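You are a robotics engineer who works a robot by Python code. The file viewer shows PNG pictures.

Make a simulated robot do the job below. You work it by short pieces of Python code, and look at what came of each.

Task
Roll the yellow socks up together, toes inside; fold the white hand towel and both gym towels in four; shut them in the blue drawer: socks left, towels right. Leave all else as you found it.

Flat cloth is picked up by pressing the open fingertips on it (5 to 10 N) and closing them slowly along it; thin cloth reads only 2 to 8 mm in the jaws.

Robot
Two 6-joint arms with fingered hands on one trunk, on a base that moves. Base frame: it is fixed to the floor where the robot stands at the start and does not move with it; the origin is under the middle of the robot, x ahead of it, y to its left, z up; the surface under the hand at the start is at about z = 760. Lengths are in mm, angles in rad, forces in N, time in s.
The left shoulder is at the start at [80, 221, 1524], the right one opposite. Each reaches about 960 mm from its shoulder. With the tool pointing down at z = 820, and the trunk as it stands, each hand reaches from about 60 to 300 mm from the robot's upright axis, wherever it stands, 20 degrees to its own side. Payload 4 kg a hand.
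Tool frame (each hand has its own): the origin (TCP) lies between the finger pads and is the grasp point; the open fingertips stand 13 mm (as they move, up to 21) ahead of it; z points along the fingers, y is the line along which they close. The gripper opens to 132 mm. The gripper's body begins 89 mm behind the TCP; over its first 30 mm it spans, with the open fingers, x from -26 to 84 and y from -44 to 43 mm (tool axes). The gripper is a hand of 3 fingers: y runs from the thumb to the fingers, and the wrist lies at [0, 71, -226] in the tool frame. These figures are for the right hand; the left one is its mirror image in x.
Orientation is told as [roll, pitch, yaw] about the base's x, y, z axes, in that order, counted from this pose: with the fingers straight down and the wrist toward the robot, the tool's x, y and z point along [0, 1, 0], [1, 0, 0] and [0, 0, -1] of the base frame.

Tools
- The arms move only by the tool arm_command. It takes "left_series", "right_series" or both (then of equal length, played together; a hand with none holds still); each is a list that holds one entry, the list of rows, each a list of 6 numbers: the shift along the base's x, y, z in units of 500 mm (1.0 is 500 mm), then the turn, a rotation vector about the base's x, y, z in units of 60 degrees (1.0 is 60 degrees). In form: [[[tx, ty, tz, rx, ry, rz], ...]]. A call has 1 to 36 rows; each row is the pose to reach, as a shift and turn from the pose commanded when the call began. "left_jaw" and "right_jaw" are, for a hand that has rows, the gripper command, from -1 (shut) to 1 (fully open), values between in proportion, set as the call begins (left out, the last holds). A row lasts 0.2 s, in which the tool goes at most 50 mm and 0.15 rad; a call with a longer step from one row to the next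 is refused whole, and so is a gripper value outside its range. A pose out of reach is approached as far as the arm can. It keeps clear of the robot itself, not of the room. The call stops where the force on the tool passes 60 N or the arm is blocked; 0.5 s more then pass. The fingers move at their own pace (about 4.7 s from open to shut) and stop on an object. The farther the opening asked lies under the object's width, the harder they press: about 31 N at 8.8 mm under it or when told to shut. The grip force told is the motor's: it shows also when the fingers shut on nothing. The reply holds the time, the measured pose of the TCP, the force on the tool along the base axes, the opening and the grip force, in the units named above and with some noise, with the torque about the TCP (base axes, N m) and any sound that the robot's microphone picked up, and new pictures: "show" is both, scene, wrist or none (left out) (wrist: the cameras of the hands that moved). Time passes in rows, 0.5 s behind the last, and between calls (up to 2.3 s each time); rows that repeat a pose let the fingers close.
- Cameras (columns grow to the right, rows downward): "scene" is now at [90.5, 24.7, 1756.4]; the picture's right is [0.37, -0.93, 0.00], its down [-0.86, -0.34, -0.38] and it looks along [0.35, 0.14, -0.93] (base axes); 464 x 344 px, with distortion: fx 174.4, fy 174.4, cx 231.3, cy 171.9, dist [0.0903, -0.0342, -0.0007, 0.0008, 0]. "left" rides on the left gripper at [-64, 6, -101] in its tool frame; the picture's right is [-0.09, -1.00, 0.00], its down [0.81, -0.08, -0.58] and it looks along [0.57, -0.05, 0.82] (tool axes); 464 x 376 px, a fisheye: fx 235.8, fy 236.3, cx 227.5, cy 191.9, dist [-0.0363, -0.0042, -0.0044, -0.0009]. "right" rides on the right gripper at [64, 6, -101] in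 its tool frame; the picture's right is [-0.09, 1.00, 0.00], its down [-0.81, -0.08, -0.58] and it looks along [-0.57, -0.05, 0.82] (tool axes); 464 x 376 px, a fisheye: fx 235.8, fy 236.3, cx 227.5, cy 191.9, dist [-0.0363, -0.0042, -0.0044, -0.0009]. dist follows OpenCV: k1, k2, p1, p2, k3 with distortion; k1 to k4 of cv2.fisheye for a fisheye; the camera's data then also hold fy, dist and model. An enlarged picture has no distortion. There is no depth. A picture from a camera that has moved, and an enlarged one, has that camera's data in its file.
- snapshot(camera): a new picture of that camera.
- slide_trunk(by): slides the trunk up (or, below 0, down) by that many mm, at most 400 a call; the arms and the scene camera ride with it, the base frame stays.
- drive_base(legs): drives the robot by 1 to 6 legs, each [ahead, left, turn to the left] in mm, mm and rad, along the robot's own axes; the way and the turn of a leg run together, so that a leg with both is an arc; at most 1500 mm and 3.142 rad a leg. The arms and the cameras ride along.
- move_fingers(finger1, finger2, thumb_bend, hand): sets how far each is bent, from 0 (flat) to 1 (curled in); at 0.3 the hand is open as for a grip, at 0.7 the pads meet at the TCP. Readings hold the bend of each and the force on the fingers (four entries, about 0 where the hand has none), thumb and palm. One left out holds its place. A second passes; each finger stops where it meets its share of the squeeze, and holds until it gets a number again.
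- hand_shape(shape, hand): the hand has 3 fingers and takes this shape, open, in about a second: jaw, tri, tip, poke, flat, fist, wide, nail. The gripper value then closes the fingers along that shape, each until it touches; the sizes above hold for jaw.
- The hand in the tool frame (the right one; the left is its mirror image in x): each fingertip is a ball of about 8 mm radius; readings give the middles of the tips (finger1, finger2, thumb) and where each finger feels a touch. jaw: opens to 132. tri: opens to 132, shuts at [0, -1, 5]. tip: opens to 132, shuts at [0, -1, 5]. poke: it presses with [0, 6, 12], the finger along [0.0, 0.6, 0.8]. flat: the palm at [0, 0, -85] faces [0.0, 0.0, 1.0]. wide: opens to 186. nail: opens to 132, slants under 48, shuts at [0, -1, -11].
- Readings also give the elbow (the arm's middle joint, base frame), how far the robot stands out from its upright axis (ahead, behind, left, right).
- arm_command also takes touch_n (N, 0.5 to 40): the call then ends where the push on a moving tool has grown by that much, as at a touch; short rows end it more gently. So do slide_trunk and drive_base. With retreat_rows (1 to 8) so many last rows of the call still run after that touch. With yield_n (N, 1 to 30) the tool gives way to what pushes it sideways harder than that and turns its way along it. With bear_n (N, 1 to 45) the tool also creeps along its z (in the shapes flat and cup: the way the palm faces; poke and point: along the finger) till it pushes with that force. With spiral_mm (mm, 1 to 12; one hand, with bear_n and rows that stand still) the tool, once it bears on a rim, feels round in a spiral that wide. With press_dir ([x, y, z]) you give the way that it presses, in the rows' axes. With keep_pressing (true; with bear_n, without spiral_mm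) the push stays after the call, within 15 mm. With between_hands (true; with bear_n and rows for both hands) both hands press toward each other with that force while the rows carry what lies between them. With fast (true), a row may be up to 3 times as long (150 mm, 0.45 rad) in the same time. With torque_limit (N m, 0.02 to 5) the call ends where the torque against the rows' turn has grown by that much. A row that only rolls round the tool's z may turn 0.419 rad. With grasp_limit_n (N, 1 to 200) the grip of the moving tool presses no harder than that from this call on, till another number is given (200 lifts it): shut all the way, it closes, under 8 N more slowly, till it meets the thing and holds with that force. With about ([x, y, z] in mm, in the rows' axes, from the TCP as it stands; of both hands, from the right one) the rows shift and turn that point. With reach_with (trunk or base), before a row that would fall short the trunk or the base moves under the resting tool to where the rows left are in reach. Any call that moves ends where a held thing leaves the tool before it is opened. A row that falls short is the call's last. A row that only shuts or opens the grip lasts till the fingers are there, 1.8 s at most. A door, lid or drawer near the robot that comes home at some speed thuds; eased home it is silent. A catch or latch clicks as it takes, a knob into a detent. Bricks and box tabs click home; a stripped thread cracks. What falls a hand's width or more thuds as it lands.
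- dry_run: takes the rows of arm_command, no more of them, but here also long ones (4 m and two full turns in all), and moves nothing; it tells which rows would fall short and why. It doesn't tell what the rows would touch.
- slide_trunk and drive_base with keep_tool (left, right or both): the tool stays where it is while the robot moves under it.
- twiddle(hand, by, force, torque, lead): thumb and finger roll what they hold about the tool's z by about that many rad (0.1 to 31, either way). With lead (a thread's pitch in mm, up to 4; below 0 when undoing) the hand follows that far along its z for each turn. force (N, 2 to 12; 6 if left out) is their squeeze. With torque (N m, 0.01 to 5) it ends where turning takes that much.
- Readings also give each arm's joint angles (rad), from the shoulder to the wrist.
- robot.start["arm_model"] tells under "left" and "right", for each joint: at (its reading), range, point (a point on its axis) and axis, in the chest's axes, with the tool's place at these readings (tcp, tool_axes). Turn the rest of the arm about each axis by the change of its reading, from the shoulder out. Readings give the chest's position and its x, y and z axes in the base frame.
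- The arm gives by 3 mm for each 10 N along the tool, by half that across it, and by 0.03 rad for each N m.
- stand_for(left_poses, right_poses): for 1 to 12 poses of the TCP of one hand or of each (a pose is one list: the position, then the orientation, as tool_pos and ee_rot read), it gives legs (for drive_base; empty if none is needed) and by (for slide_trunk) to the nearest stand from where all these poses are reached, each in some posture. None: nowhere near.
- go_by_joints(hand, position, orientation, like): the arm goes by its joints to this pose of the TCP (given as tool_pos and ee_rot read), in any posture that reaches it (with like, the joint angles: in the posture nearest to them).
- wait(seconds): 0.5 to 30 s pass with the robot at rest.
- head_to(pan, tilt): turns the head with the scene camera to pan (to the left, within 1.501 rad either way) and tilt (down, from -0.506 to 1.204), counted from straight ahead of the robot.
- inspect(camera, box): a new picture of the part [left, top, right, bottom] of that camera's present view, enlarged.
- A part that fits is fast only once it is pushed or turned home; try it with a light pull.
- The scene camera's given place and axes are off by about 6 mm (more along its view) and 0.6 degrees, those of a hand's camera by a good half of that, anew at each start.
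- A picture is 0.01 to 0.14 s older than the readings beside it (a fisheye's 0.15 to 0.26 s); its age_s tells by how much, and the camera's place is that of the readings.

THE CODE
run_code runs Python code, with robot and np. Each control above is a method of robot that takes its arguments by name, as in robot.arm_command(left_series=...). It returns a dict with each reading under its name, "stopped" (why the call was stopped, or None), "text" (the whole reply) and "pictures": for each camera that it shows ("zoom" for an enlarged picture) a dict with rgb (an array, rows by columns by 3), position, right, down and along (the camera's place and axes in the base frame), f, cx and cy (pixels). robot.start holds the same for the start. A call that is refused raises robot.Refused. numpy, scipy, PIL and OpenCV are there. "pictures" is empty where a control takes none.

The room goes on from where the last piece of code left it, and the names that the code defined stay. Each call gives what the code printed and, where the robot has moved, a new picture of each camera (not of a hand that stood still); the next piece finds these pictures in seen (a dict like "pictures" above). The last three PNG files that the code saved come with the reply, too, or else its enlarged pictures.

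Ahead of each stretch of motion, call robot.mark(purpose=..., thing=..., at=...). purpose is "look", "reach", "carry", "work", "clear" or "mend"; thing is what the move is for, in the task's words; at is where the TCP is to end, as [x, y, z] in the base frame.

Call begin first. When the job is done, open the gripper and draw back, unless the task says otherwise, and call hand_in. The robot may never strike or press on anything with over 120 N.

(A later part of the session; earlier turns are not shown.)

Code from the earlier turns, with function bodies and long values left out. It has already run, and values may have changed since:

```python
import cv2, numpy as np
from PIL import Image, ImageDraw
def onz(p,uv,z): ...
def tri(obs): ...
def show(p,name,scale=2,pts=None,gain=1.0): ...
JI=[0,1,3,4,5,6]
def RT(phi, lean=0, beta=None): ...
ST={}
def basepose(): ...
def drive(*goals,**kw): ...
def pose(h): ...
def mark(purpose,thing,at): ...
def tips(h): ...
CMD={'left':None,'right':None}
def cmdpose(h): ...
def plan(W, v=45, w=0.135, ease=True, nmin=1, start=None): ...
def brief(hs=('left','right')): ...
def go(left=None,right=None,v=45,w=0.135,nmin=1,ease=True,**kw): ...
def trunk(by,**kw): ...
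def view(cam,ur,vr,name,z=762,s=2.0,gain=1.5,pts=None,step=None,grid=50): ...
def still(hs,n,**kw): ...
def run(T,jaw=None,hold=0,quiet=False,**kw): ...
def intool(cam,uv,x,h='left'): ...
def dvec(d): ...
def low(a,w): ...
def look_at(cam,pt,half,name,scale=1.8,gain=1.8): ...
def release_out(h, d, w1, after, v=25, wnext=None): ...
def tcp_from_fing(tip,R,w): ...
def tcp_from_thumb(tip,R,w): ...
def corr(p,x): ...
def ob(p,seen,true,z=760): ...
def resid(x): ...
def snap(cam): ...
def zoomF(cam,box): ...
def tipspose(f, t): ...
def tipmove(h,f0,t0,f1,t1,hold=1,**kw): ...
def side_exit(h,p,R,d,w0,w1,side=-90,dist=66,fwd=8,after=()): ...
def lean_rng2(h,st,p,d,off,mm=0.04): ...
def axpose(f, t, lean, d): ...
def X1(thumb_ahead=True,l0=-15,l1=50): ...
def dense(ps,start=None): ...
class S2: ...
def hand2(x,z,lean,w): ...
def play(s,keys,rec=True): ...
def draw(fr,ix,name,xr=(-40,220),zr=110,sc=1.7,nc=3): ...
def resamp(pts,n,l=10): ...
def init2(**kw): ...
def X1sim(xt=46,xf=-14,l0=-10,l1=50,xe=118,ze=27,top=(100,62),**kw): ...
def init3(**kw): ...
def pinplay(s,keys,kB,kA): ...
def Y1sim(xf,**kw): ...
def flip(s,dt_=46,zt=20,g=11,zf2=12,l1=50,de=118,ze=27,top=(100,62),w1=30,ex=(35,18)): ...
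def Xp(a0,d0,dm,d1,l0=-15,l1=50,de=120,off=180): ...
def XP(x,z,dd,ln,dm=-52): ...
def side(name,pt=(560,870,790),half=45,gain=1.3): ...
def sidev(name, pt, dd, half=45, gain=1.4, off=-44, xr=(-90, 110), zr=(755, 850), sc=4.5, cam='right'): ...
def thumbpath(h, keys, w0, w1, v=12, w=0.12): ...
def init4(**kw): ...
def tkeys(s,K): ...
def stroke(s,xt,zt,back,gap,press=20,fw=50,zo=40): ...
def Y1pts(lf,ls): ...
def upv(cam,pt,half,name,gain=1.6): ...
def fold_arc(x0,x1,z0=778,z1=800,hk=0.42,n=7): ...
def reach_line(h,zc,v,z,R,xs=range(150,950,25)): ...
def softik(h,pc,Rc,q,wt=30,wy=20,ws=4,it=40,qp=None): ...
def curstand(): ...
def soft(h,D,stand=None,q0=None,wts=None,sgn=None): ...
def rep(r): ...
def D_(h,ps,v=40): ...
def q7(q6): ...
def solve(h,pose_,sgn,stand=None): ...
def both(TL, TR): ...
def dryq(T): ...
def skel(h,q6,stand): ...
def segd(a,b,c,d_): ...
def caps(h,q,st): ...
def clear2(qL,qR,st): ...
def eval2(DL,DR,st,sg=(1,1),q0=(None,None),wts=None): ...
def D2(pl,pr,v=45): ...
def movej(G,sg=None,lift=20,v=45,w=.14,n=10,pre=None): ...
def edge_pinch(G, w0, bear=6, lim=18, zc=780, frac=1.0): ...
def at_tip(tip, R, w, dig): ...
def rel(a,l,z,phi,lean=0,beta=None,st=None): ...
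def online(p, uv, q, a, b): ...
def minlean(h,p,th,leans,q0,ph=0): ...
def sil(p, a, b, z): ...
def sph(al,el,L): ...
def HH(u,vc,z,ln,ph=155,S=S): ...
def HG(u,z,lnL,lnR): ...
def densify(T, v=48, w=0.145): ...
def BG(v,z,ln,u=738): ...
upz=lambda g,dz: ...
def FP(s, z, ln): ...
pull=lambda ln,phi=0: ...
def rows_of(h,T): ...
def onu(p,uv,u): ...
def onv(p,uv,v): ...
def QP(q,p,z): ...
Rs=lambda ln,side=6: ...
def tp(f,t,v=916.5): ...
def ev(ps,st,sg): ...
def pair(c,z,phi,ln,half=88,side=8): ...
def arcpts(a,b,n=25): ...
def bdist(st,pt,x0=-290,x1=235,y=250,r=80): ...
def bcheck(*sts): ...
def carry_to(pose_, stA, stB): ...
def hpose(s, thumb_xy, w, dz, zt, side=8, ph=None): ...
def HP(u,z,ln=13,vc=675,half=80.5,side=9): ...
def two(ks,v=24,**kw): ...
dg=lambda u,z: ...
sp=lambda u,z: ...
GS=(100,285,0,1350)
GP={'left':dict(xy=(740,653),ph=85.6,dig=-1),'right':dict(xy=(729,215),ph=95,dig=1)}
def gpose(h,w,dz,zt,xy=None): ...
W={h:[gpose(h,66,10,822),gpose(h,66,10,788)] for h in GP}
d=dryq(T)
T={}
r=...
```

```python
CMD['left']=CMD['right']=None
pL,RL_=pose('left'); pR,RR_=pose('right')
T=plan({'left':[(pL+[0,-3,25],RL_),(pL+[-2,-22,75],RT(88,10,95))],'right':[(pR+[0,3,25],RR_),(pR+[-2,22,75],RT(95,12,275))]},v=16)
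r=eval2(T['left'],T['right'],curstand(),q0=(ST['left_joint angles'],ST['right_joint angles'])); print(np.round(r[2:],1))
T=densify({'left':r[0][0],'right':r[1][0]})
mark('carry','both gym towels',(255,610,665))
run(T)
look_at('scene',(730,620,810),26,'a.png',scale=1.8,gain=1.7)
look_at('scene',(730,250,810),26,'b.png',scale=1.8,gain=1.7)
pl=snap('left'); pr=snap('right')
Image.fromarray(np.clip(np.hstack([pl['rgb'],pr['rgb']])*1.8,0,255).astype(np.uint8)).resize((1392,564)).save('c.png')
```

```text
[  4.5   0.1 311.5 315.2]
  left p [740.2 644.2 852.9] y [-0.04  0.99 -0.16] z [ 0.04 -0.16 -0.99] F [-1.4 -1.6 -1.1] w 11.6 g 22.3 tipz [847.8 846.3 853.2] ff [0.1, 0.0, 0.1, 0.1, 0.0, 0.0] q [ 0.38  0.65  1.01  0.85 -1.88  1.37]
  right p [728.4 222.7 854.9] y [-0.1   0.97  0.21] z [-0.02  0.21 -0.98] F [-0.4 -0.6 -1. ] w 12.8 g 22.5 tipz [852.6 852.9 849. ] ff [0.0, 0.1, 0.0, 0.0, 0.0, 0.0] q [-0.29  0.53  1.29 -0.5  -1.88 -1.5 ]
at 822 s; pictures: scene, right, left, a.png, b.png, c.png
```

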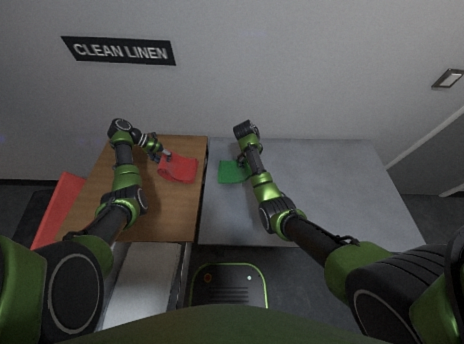

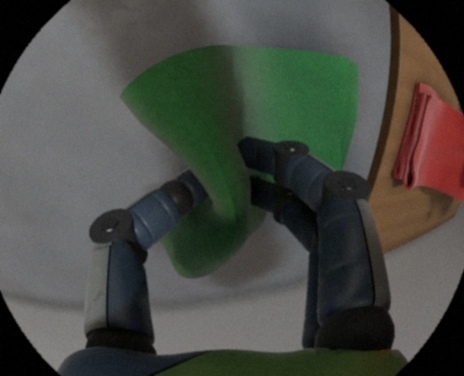

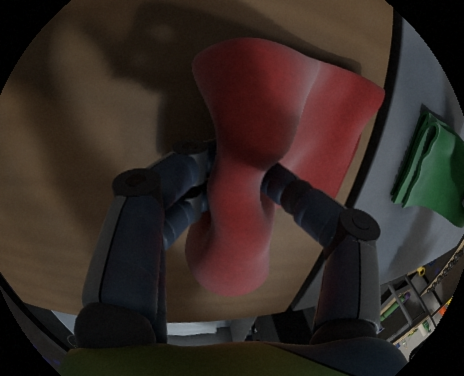

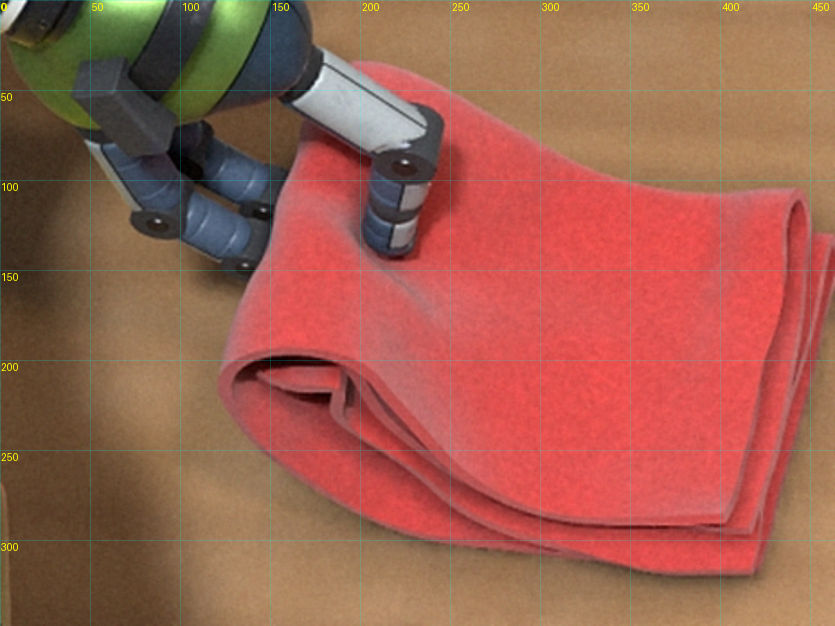

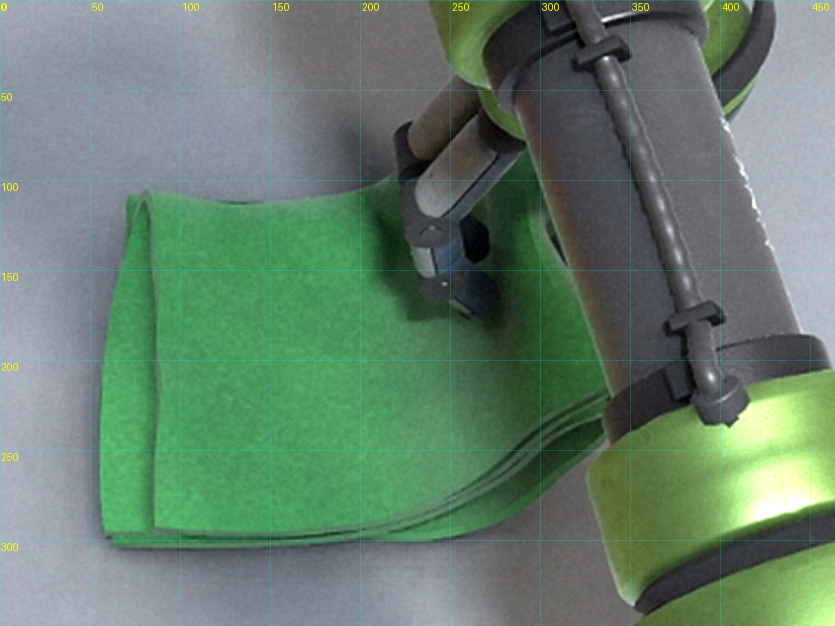

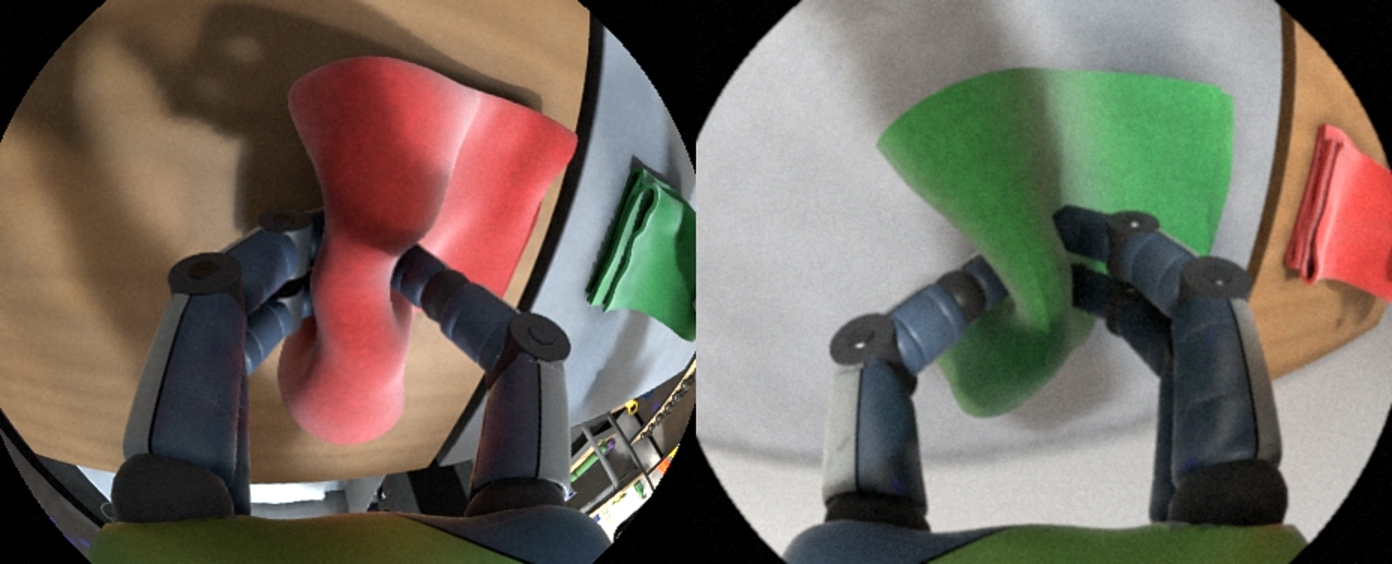

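```python
trunk(130); brief()
def gpath(u=258): return [((u,v,z),RT(90,ln,270)) for v,z,ln in ((772,850,10),(765,812,10),(720,755,12),(670,700,16),(612,662,20))]
def rpath(u=72): return [((u,v,z),RT(90,ln,90)) for v,z,ln in ((562,850,4),(570,812,4),(615,755,6),(665,700,9),(725,662,12))]
for st in [(30,250,60,1380),(-40,250,45,1380),(-100,280,40,1380),(-100,280,40,1440),(0,280,30,1400),(-60,280,20,1400),(60,280,45,1440),(-150,300,30,1400)]:
    a=soft('right',D_('right',gpath()),st,sgn=-1); c=soft('left',D_('left',rpath()),st,sgn=1)
    print(st,'G',a[1][[0,len(a[1])//2,-1]].round(0).tolist(),a[2].max().round(0),'R',c[1][[0,len(c[1])//2,-1]].round(0).tolist(),c[2].max().round(0))
pl=snap('left'); pr=snap('right')
Image.fromarray(np.clip(np.hstack([pl['rgb'],pr['rgb']])*1.8,0,255).astype(np.uint8)).resize((1392,564)).save('c.png')
look_at('scene',(730,430,900),60,'a.png',scale=2,gain=1.7)
```

```text
trunk None [48.0, 304.8, 1480.1]
  left p [740.1 644.6 981.6] y [-0.04  0.99 -0.16] z [ 0.04 -0.16 -0.99] F [-1.9 -1.4 -1.3] w 11.6 g 22.1 tipz [976.5 975.  981.9] ff [0.1, 0.0, 0.0, 0.1, 0.1, 0.0] q [ 0.38  0.65  1.01  0.85 -1.88  1.37]
  right p [727.8 222.4 983.6] y [-0.1   0.97  0.21] z [-0.02  0.21 -0.98] F [-0.5 -0.4 -1.4] w 12.8 g 21.6 tipz [981.3 981.6 977.7] ff [0.0, 0.1, 0.0, 0.1, 0.1, 0.0] q [-0.28  0.53  1.29 -0.5  -1.88 -1.5 ]
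(30, 250, 60, 1380) G [[26.0, 0.0], [7.0, 0.0], [0.0, -0.0]] 0.0 R [[11.0, -32.0], [14.0, -17.0], [10.0, -13.0]] 1.0
(-40, 250, 45, 1380) G [[1.0, -0.0], [1.0, 0.0], [0.0, 0.0]] 0.0 R [[11.0, -23.0], [11.0, -15.0], [9.0, -12.0]] 0.0
(-100, 280, 40, 1380) G [[2.0, -0.0], [1.0, 0.0], [0.0, 0.0]] 0.0 R [[9.0, -15.0], [7.0, -11.0], [5.0, -8.0]] 0.0
(-100, 280, 40, 1440) G [[9.0, -1.0], [10.0, -0.0], [0.0, 0.0]] 0.0 R [[5.0, -8.0], [2.0, -3.0], [1.0, -1.0]] 0.0
(0, 280, 30, 1400) G [[8.0, -0.0], [6.0, -0.0], [0.0, 0.0]] 0.0 R [[23.0, -41.0], [13.0, -10.0], [13.0, -9.0]] 2.0
(-60, 280, 20, 1400) G [[17.0, -1.0], [15.0, -1.0], [5.0, 0.0]] 10.0 R [[12.0, -38.0], [11.0, -10.0], [12.0, -10.0]] 2.0
(60, 280, 45, 1440) G [[10.0, -1.0], [0.0, -0.0], [0.0, -0.0]] 9.0 R [[13.0, -10.0], [11.0, -7.0], [4.0, -3.0]] 0.0
(-150, 300, 30, 1400) G [[11.0, -1.0], [9.0, -0.0], [0.0, 0.0]] 6.0 R [[5.0, -9.0], [3.0, -5.0], [1.0, -1.0]] 0.0
at 826 s; pictures: scene, right, left, c.png, a.png
```

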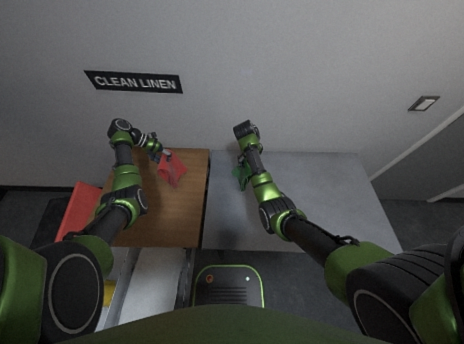

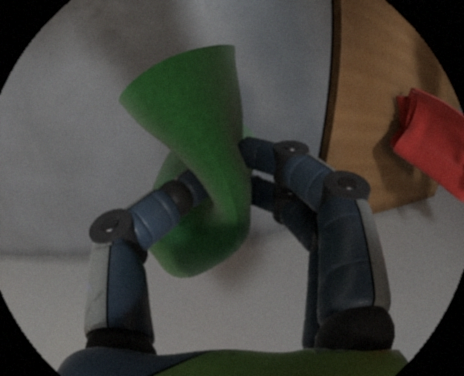

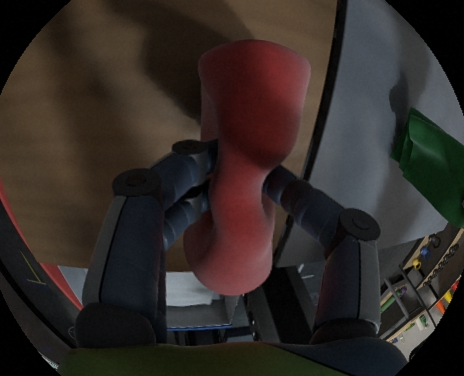

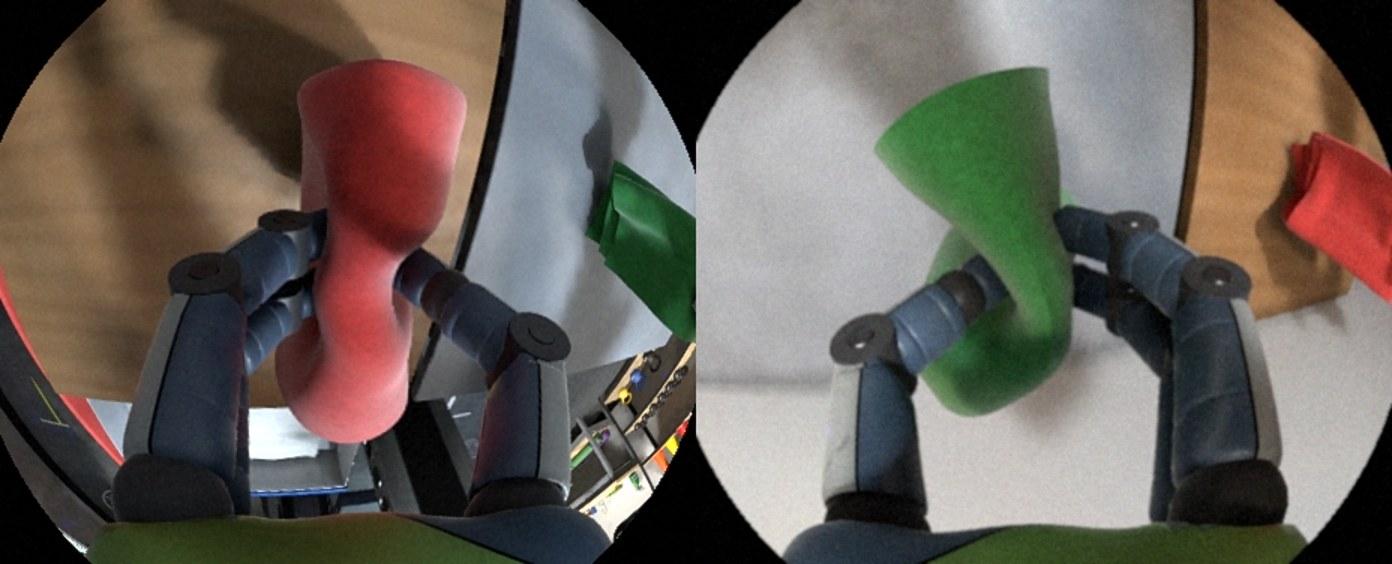

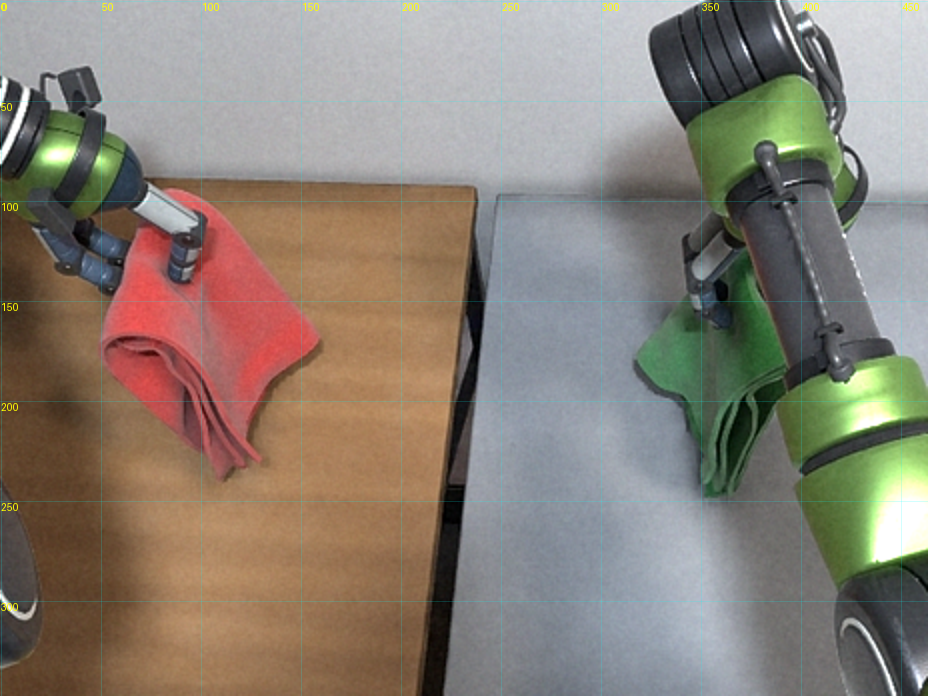

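```python
S=look_at('scene',(730,430,900),60,'a.png',scale=2,gain=1.7)
print('red far',tri([(S,(159,171)),(pr,(418,93))]),tri([(S,(159,171)),(pr,(394,152))]))
print('red near',tri([(S,(112,238)),(pr,(400,97))]))
print('green far',tri([(S,(317,180)),(pl,(411,109))]),'near',tri([(S,(353,247)),(pl,(391,156))]))
for z in (790,810): print(z,onz(S,np.array([(159,171),(130,229),(112,238),(317,180),(340,205),(353,247),(366,247)]),z).round(0).tolist())
LG=(-115,285,38); print(bcheck(basepose(),LG))
drive(LG); CMD['left']=CMD['right']=None; brief()
```

```text
red far (array([693.31, 521.02, 909.78]), [31.647100798075602, 31.647100798075616]) (array([788.77, 564.35, 827.27]), [6.144121191988617, 6.144121191988697])
red near (array([694.09, 643.17, 755.91]), [3.739482609878867, 3.739482609878886])
green far (array([797.04, 294.77, 809.95]), [11.402180178042766, 11.402180178042652]) near (array([686.9 , 233.94, 760.29]), [1.7217626353844981, 1.7217626353842321])
790 [[805.0, 574.0, 790.0], [691.0, 603.0, 790.0], [673.0, 629.0, 790.0], [797.0, 299.0, 790.0], [748.0, 258.0, 790.0], [670.0, 237.0, 790.0], [671.0, 216.0, 790.0]]
810 [[793.0, 568.0, 810.0], [680.0, 596.0, 810.0], [663.0, 622.0, 810.0], [784.0, 299.0, 810.0], [737.0, 259.0, 810.0], [660.0, 238.0, 810.0], [661.0, 217.0, 810.0]]
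{'end': array([-115.,  285.,   38.]), 'leg': 56, 'cone': 133, 'col': 48}
drive [[-206.96   72.46    0.63]] stopped None -> [-111.6  284.5   38. ]
  left p [191.7 952.8 981.3] y [-0.61  0.77 -0.16] z [ 0.13 -0.11 -0.99] F [-0.7 -2.  -1. ] w 11.2 g 22.1 tipz [975.8 974.7 982.2] ff [0.0, 0.1, 0.0, 0.0, 0.0, 0.0] q [ 0.38  0.65  1.01  0.85 -1.88  1.37]
  right p [432.4 605.9 982.8] y [-0.66  0.73  0.2 ] z [-0.14  0.15 -0.98] F [-0.3 -0.6 -0.8] w 12.6 g 21.9 tipz [980.5 980.8 977. ] ff [0.0, 0.1, 0.0, 0.1, 0.0, 0.0] q [-0.28  0.53  1.29 -0.51 -1.88 -1.5 ]
at 828 s; pictures: scene, right, left, a.png
```

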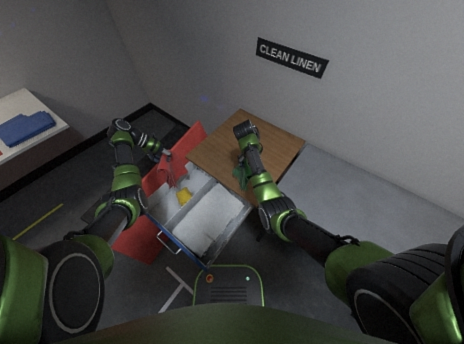

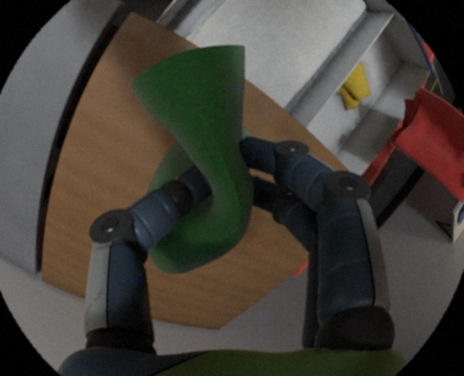

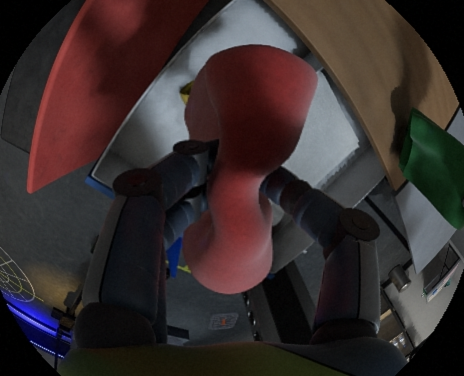

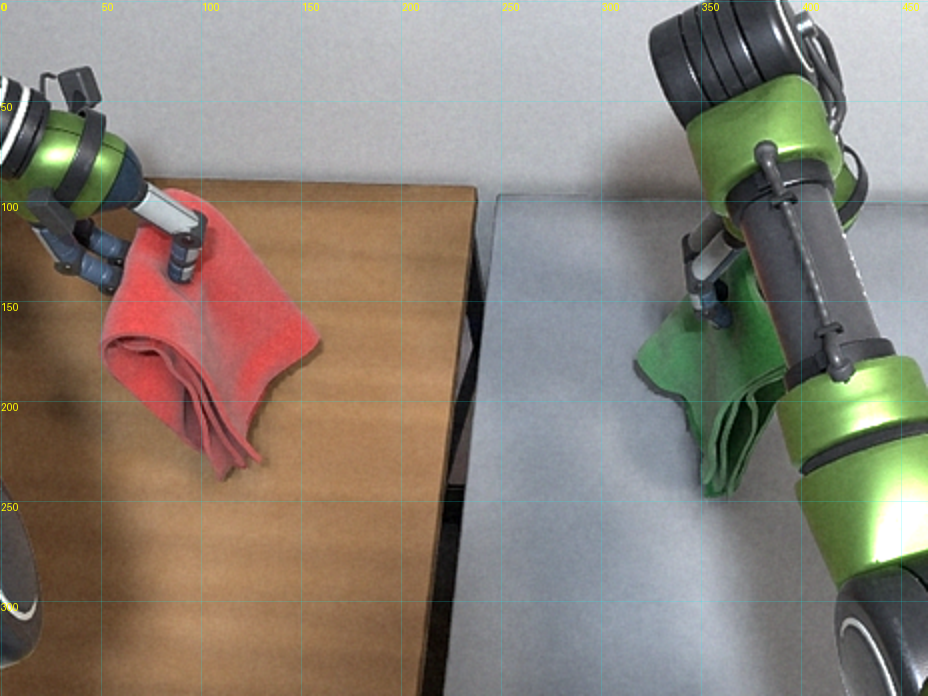

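```python
Sr=look_at('scene',(190,940,860),22,'a.png',scale=1.8,gain=2.0)
Pr=zoomF('right',[350,70,464,230]); show(Pr,'b.png',1.6,gain=2.4)
Sg=look_at('scene',(430,610,860),22,'c.png',scale=1.8,gain=2.2)
print(Pr['rgb'].shape)
```

```text
(464, 464, 3)
at 832 s; pictures: a.png, b.png, c.png
```

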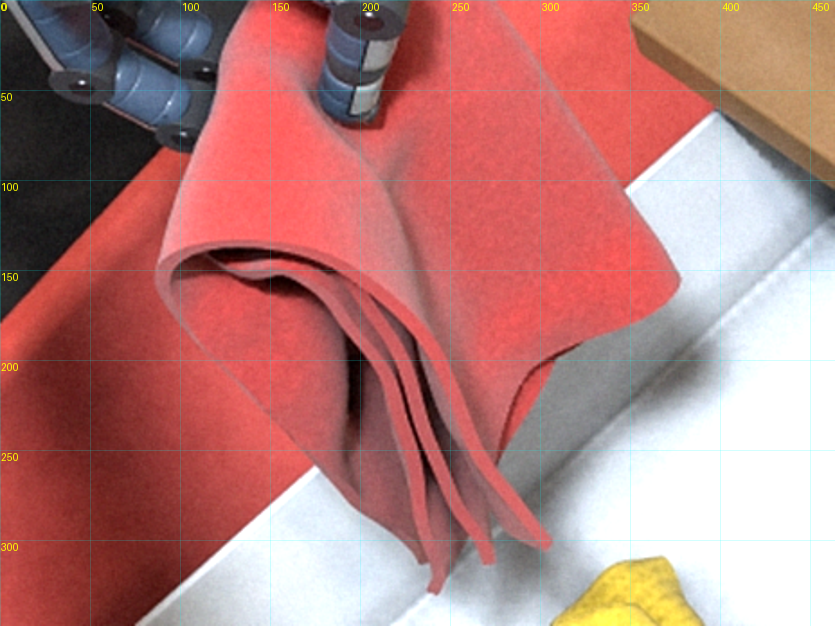

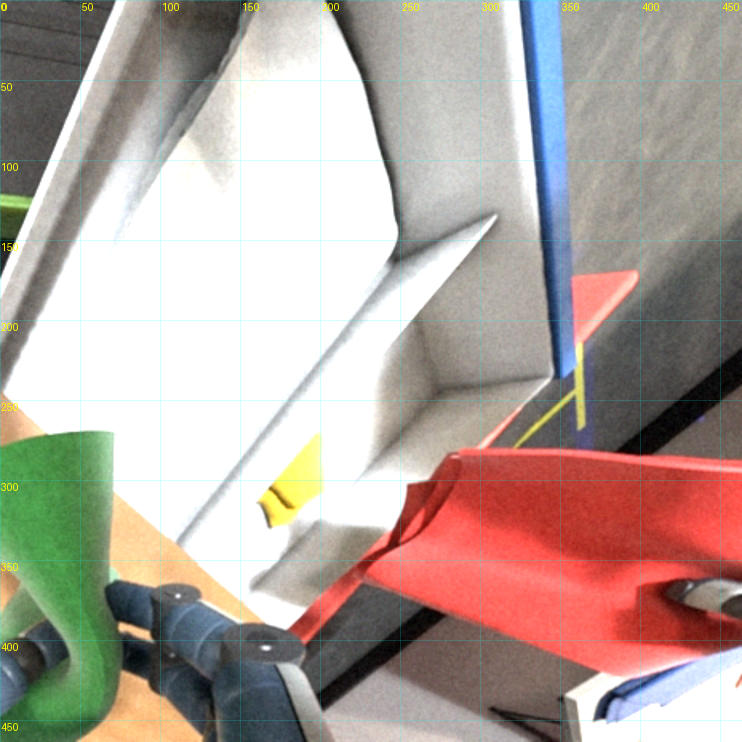

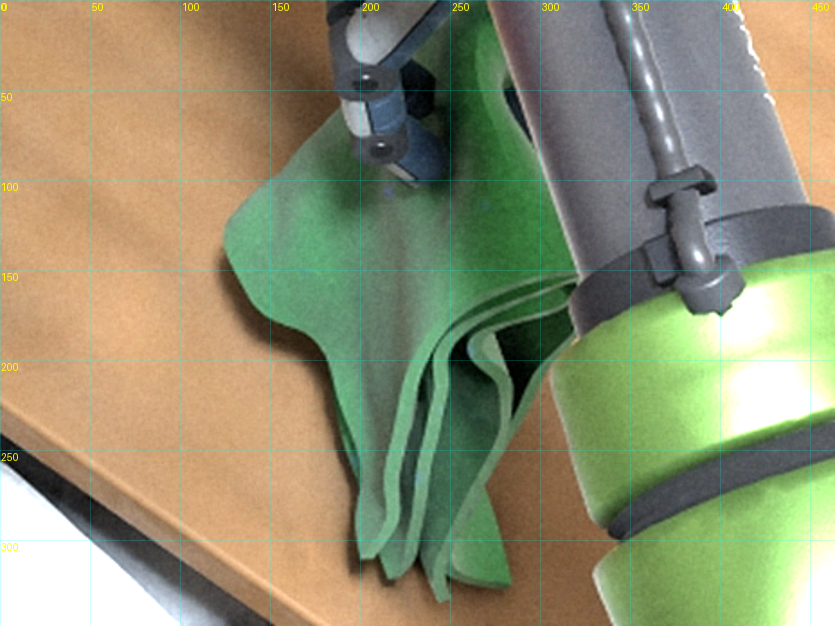

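```python
pL,RL_=pose('left'); ph=np.degrees(np.arctan2(RL_[1,1],RL_[0,1])); print(ph)
for nm,a,b_ in [('top near',(303,302),(285,283)),('low near',(243,328),(253,303)),('low near2',(235,310),(253,303)),('far',(378,155),(225,360))]:
    X,e=tri([(Sr,a),(Pr,b_)]); d=X-pL; print(nm,X.round(0),np.round(e,1),'lead',round(d@dvec(ph)),'side(+far)',round(d@dvec(ph-90)),'dz',round(d[2]))
```

```text
128.51522311435545
top near [164. 862. 834.] [0.2 0.2] lead -54 side(+far) -79 dz -147
low near [148. 929. 755.] [5.8 5.8] lead 9 side(+far) -49 dz -226
low near2 [150. 935. 757.] [0.4 0.4] lead 12 side(+far) -43 dz -225
far [269. 910. 823.] [1.8 1.8] lead -82 side(+far) 34 dz -158
at 832 s; pictures: none, as the robot has not moved
```

```python
pL,RL_=cmdpose('left'); pR,RR_=cmdpose('right')
W={'left':[((100,985,1005),RT(128,12,160)),((10,985,1015),RT(128,12,160))],'right':[((340,680,1005),RT(112,12,280)),((250,770,1000),RT(92,14,265))]}
T=plan(W,v=26,w=.1); r=eval2(T['left'],T['right'],curstand(),q0=(ST['left_joint angles'],ST['right_joint angles'])); print(np.round(r[2:],1),rep(r[0]),'|',rep(r[1]))
T=densify({'left':r[0][0],'right':r[1][0]}); d=dryq(T); print(d)
assert r[4]>20 and d==['every row is in reach'] and np.abs(r[1][1]).max()<14
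mark('carry','green gym towel',(250,588,655))
run(T,quiet=True)
trunk(-75); brief()
Sg=look_at('scene',(250,780,800),26,'a.png',scale=1.8,gain=2.0)
Pl=look_at('left',(250,780,790),70,'b.png',scale=1.6,gain=2.0)
```

```text
[ 25.1   0.3 245.2 246.6] start dev [ 0. -2.] max tilt 8 yaw 25 end [  8. -25.] perr 0.1 dq 0.09 | start dev [ 2. -3.] max tilt 20 yaw 19 end [ 20. -13.] perr 0.3 dq 0.15
['every row is in reach']
Traceback (most recent call last):
  File "code352", line 5, in <module>
    assert r[4]>20 and d==['every row is in reach'] and np.abs(r[1][1]).max()<14
           ^^^^^^^^^^^^^^^^^^^^^^^^^^^^^^^^^^^^^^^^^^^^^^^^^^^^^^^^^^^^^^^^^^^^^
AssertionError
at 832 s; pictures: scene
```

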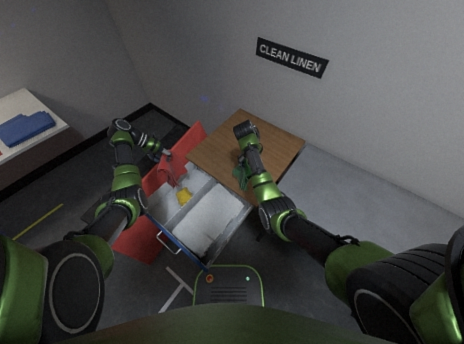

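```python
W={'left':[((110,990,990),RT(124,12,160)),((60,1000,995),RT(118,12,160)),((20,1005,1000),RT(112,12,160))],'right':[((350,660,995),RT(116,16,280)),((275,735,978),RT(100,20,270)),((250,772,950),RT(92,20,268))]}
T=plan(W,v=26,w=.1); r=eval2(T['left'],T['right'],curstand(),q0=(ST['left_joint angles'],ST['right_joint angles'])); print(np.round(r[2:],1),rep(r[0]),'|',rep(r[1]))
T=densify({'left':r[0][0],'right':r[1][0]}); d=dryq(T); print(d)
assert r[4]>20 and d==['every row is in reach'] and np.abs(r[1][1][-1]).max()<9
mark('carry','green gym towel',(250,588,655))
run(T,quiet=True)
trunk(-75); brief()
Sg=look_at('scene',(250,780,780),26,'a.png',scale=1.8,gain=2.0)
Pl=look_at('left',(250,780,760),70,'b.png',scale=1.6,gain=2.0)
```

```text
[ 31.5   0.2 238.7 248.2] start dev [ 0. -2.] max tilt 12 yaw 32 end [ 12. -32.] perr 0.2 dq 0.08 | start dev [ 1. -3.] max tilt 12 yaw 12 end [ 4. -3.] perr 0.2 dq 0.17
['every row is in reach']
trunk None [-167.2, 264.0, 1404.5]
  left p [  17.3 1004.4  926.9] y [-0.79  0.62 -0.04] z [ 0.23  0.24 -0.94] F [-0.7 -0.6 -1.6] w 11.1 g 21.8 tipz [924.7 917.7 925.6] ff [0.1, 0.1, 0.1, 0.1, 0.1, 0.0] q [ 0.71  0.33  1.58  0.84 -1.88  1.27]
  right p [247.3 772.1 877.4] y [-0.09  0.91  0.41] z [ 0.    0.41 -0.91] F [ 0.1 -0.4 -1.7] w 12.2 g 22.3 tipz [876.7 878.8 871.5] ff [0.1, 0.0, 0.0, 0.0, 0.1, 0.1] q [-0.65  0.64  1.   -0.14 -1.89 -0.36]
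at 839 s; pictures: scene, right, left, a.png, b.png
```

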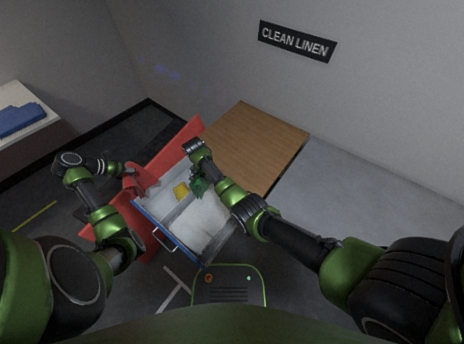

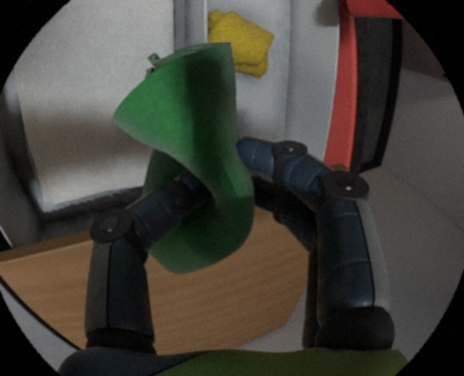

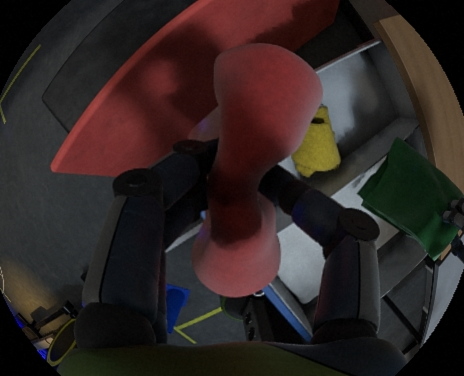

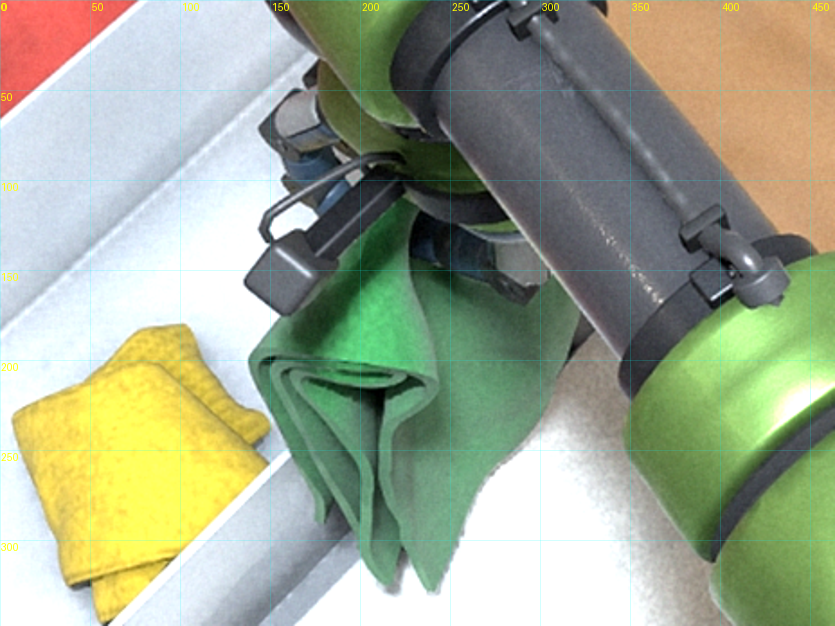

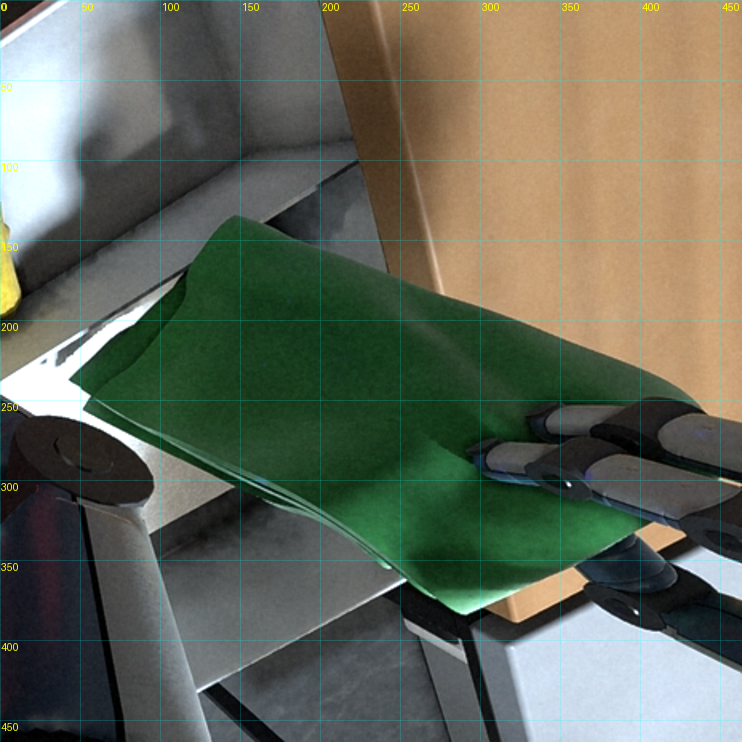

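```python
pr=snap('right')
for nm,a,b_ in [('top near',(178,288),(53,255)),('3rd near',(215,325),(44,237)),('4th near',(240,328),(44,237))]:
    X,e=tri([(Sg,a),(Pl,b_)]); print(nm,X.round(0),np.round(e,1))
print(tri([(Sg,(240,328)),(pr,(150,57))]))
print([onz(Pl,np.array([(147,135)]),z)[0].round(0).tolist() for z in (680,700,720)])
G=[((250,v,z),RT(90,ln,270)) for v,z,ln in ((765,850,22),(735,808,20),(690,755,19),(640,700,19),(598,660,19),(586,653,19))]
T=plan({'right':G},v=18); r=soft('right',T['right']); print(rep(r)); T=densify({'right':r[0]}); d=dryq(T); print(d)
qL=np.array(ST['left_joint angles'])[JI]; print(min(clear2(qL,q,curstand())[0] for q in r[3]))
```

```text
top near [180. 784. 712.] [3.4 3.4]
3rd near [198. 771. 654.] [4.8 4.8]
4th near [208. 760. 639.] [1.7 1.7]
(array([193.74, 756.69, 659.92]), [9.576971498640479, 9.576971498640509])
[[338.0, 832.0, 680.0], [321.0, 843.0, 700.0], [304.0, 854.0, 720.0]]
start dev [ 0. -0.] max tilt 0 yaw 0 end [0. 0.] perr 0.0 dq 0.08
['every row is in reach']
240.47905544036894
at 842 s; pictures: scene
```

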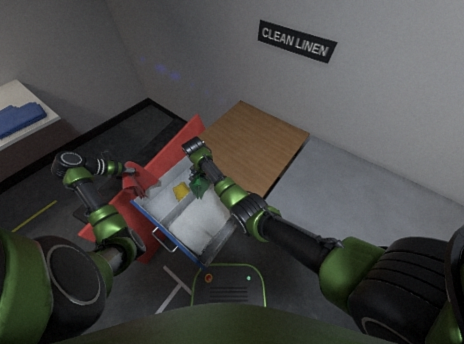

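```python
G=[((250,v,z),RT(ph,ln,ph+180)) for v,z,ln,ph in ((766,853,23,82),(733,808,21,80),(688,755,19,82),(640,700,19,86),(612,672,19,88))]
T=plan({'right':G},v=18); r=soft('right',T['right']); print(rep(r)); T=densify({'right':r[0]}); d=dryq(T); print(d); assert d==['every row is in reach']
run(T)
view('left',(100,420),(480,860),'a.png',z=640,s=2.4,gain=1.6)
view('scene',(100,420),(480,860),'b.png',z=640,s=2.4,gain=1.4)
show(snap('right'),'c.png',2,gain=1.6)
```

```text
start dev [ 0. -0.] max tilt 0 yaw 0 end [0. 0.] perr 0.0 dq 0.13
['every row is in reach']
  right p [250.  610.9 671.5] y [0.03 0.94 0.33] z [ 0.01  0.33 -0.95] F [-0.6  0.4 -1.5] w 12.4 g 22.6 tipz [671.9 671.2 666.3] ff [0.0, 0.0, 0.0, 0.0, 0.1, 0.1] q [-0.55  0.35  0.86 -0.11 -1.56 -0.3 ]
at 848 s; pictures: scene, right, a.png, b.png, c.png
```

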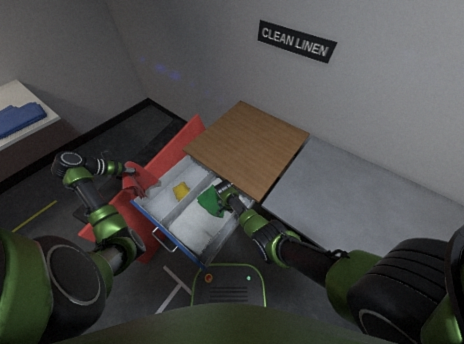

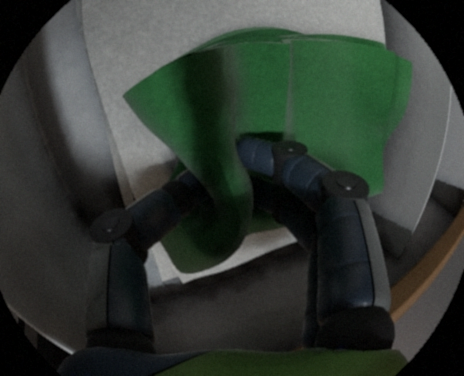

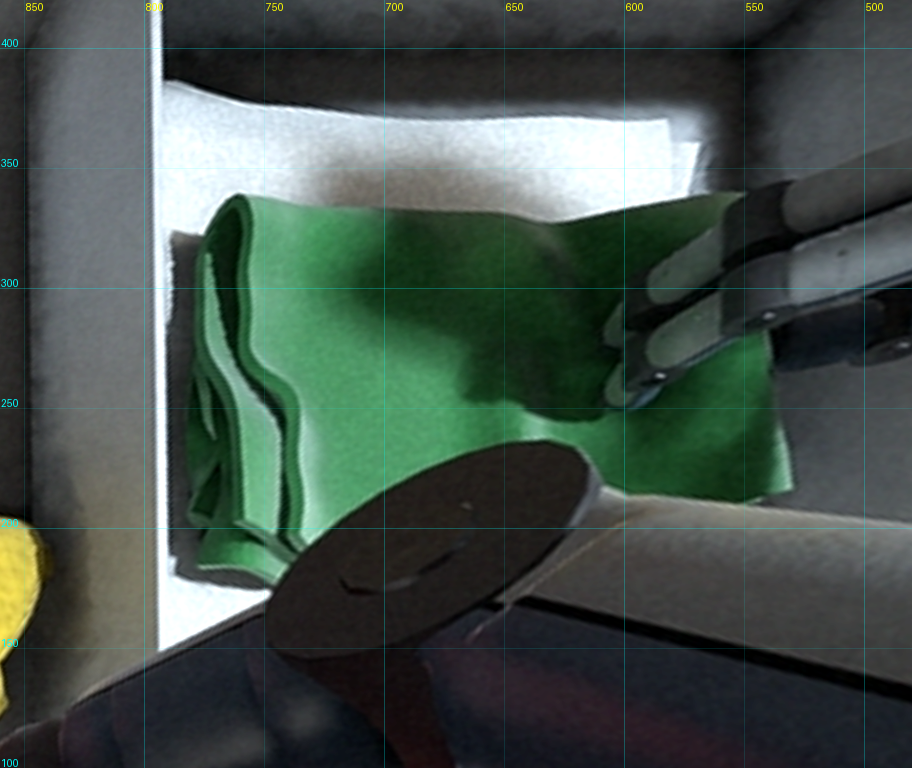

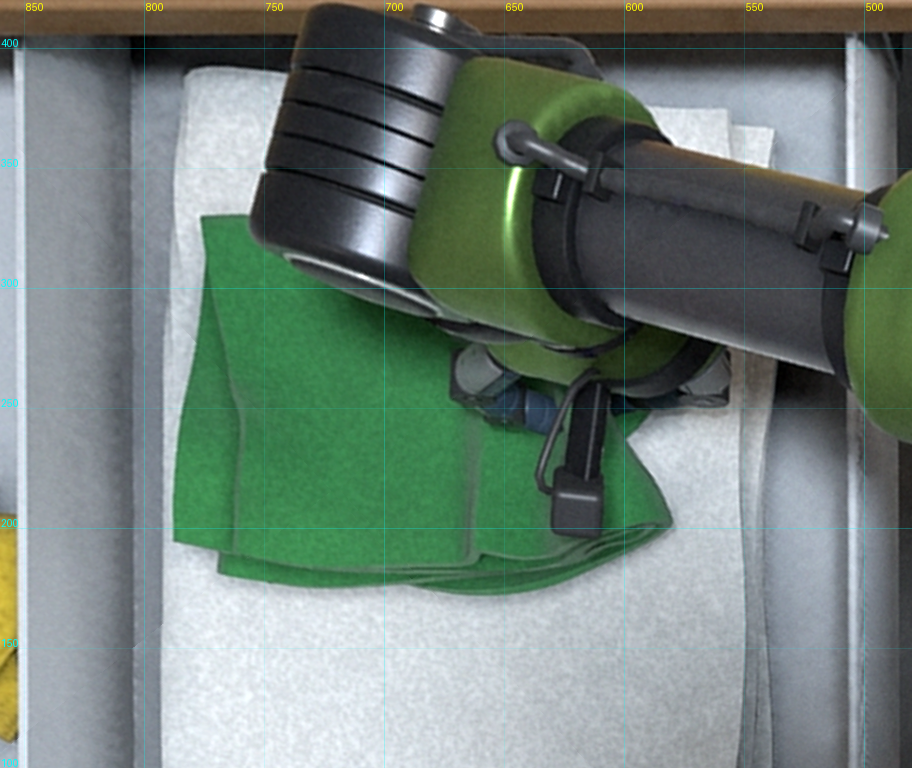

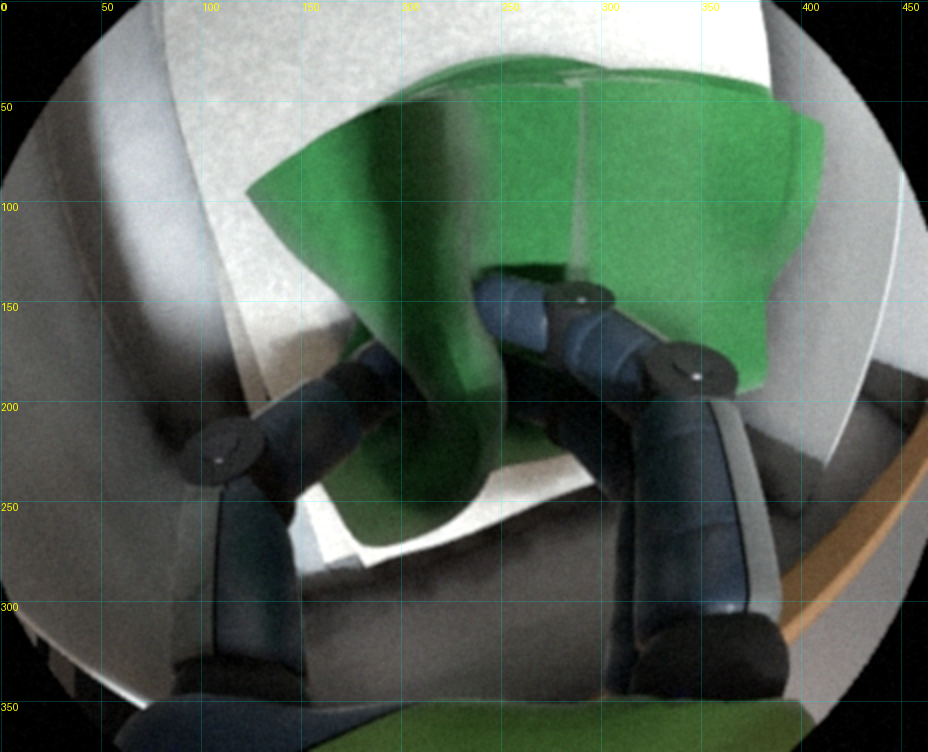

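```python
go(right=[((250,595,665),RT(89,17,269)),((250,582,658),RT(90,15,270))],v=9)
Pl=look_at('left',(240,720,640),55,'a.png',scale=1.8,gain=2.0)
Sg=look_at('scene',(220,690,640),24,'b.png',scale=2,gain=1.6)
show(snap('right'),'c.png',2,gain=1.6)
```

```text
right p [249.7 581.6 657.8] y [0.   0.97 0.26] z [ 0.    0.26 -0.97] F [ 0.   0.6 -0.5] w 12.2 g 22.1 tipz [657.3 656.6 652.7] ff [0.0, 0.1, 0.1, 0.0, 0.1, 0.1] q [-0.54  0.33  0.85 -0.15 -1.58 -0.34]
at 850 s; pictures: scene, right, a.png, b.png, c.png
```

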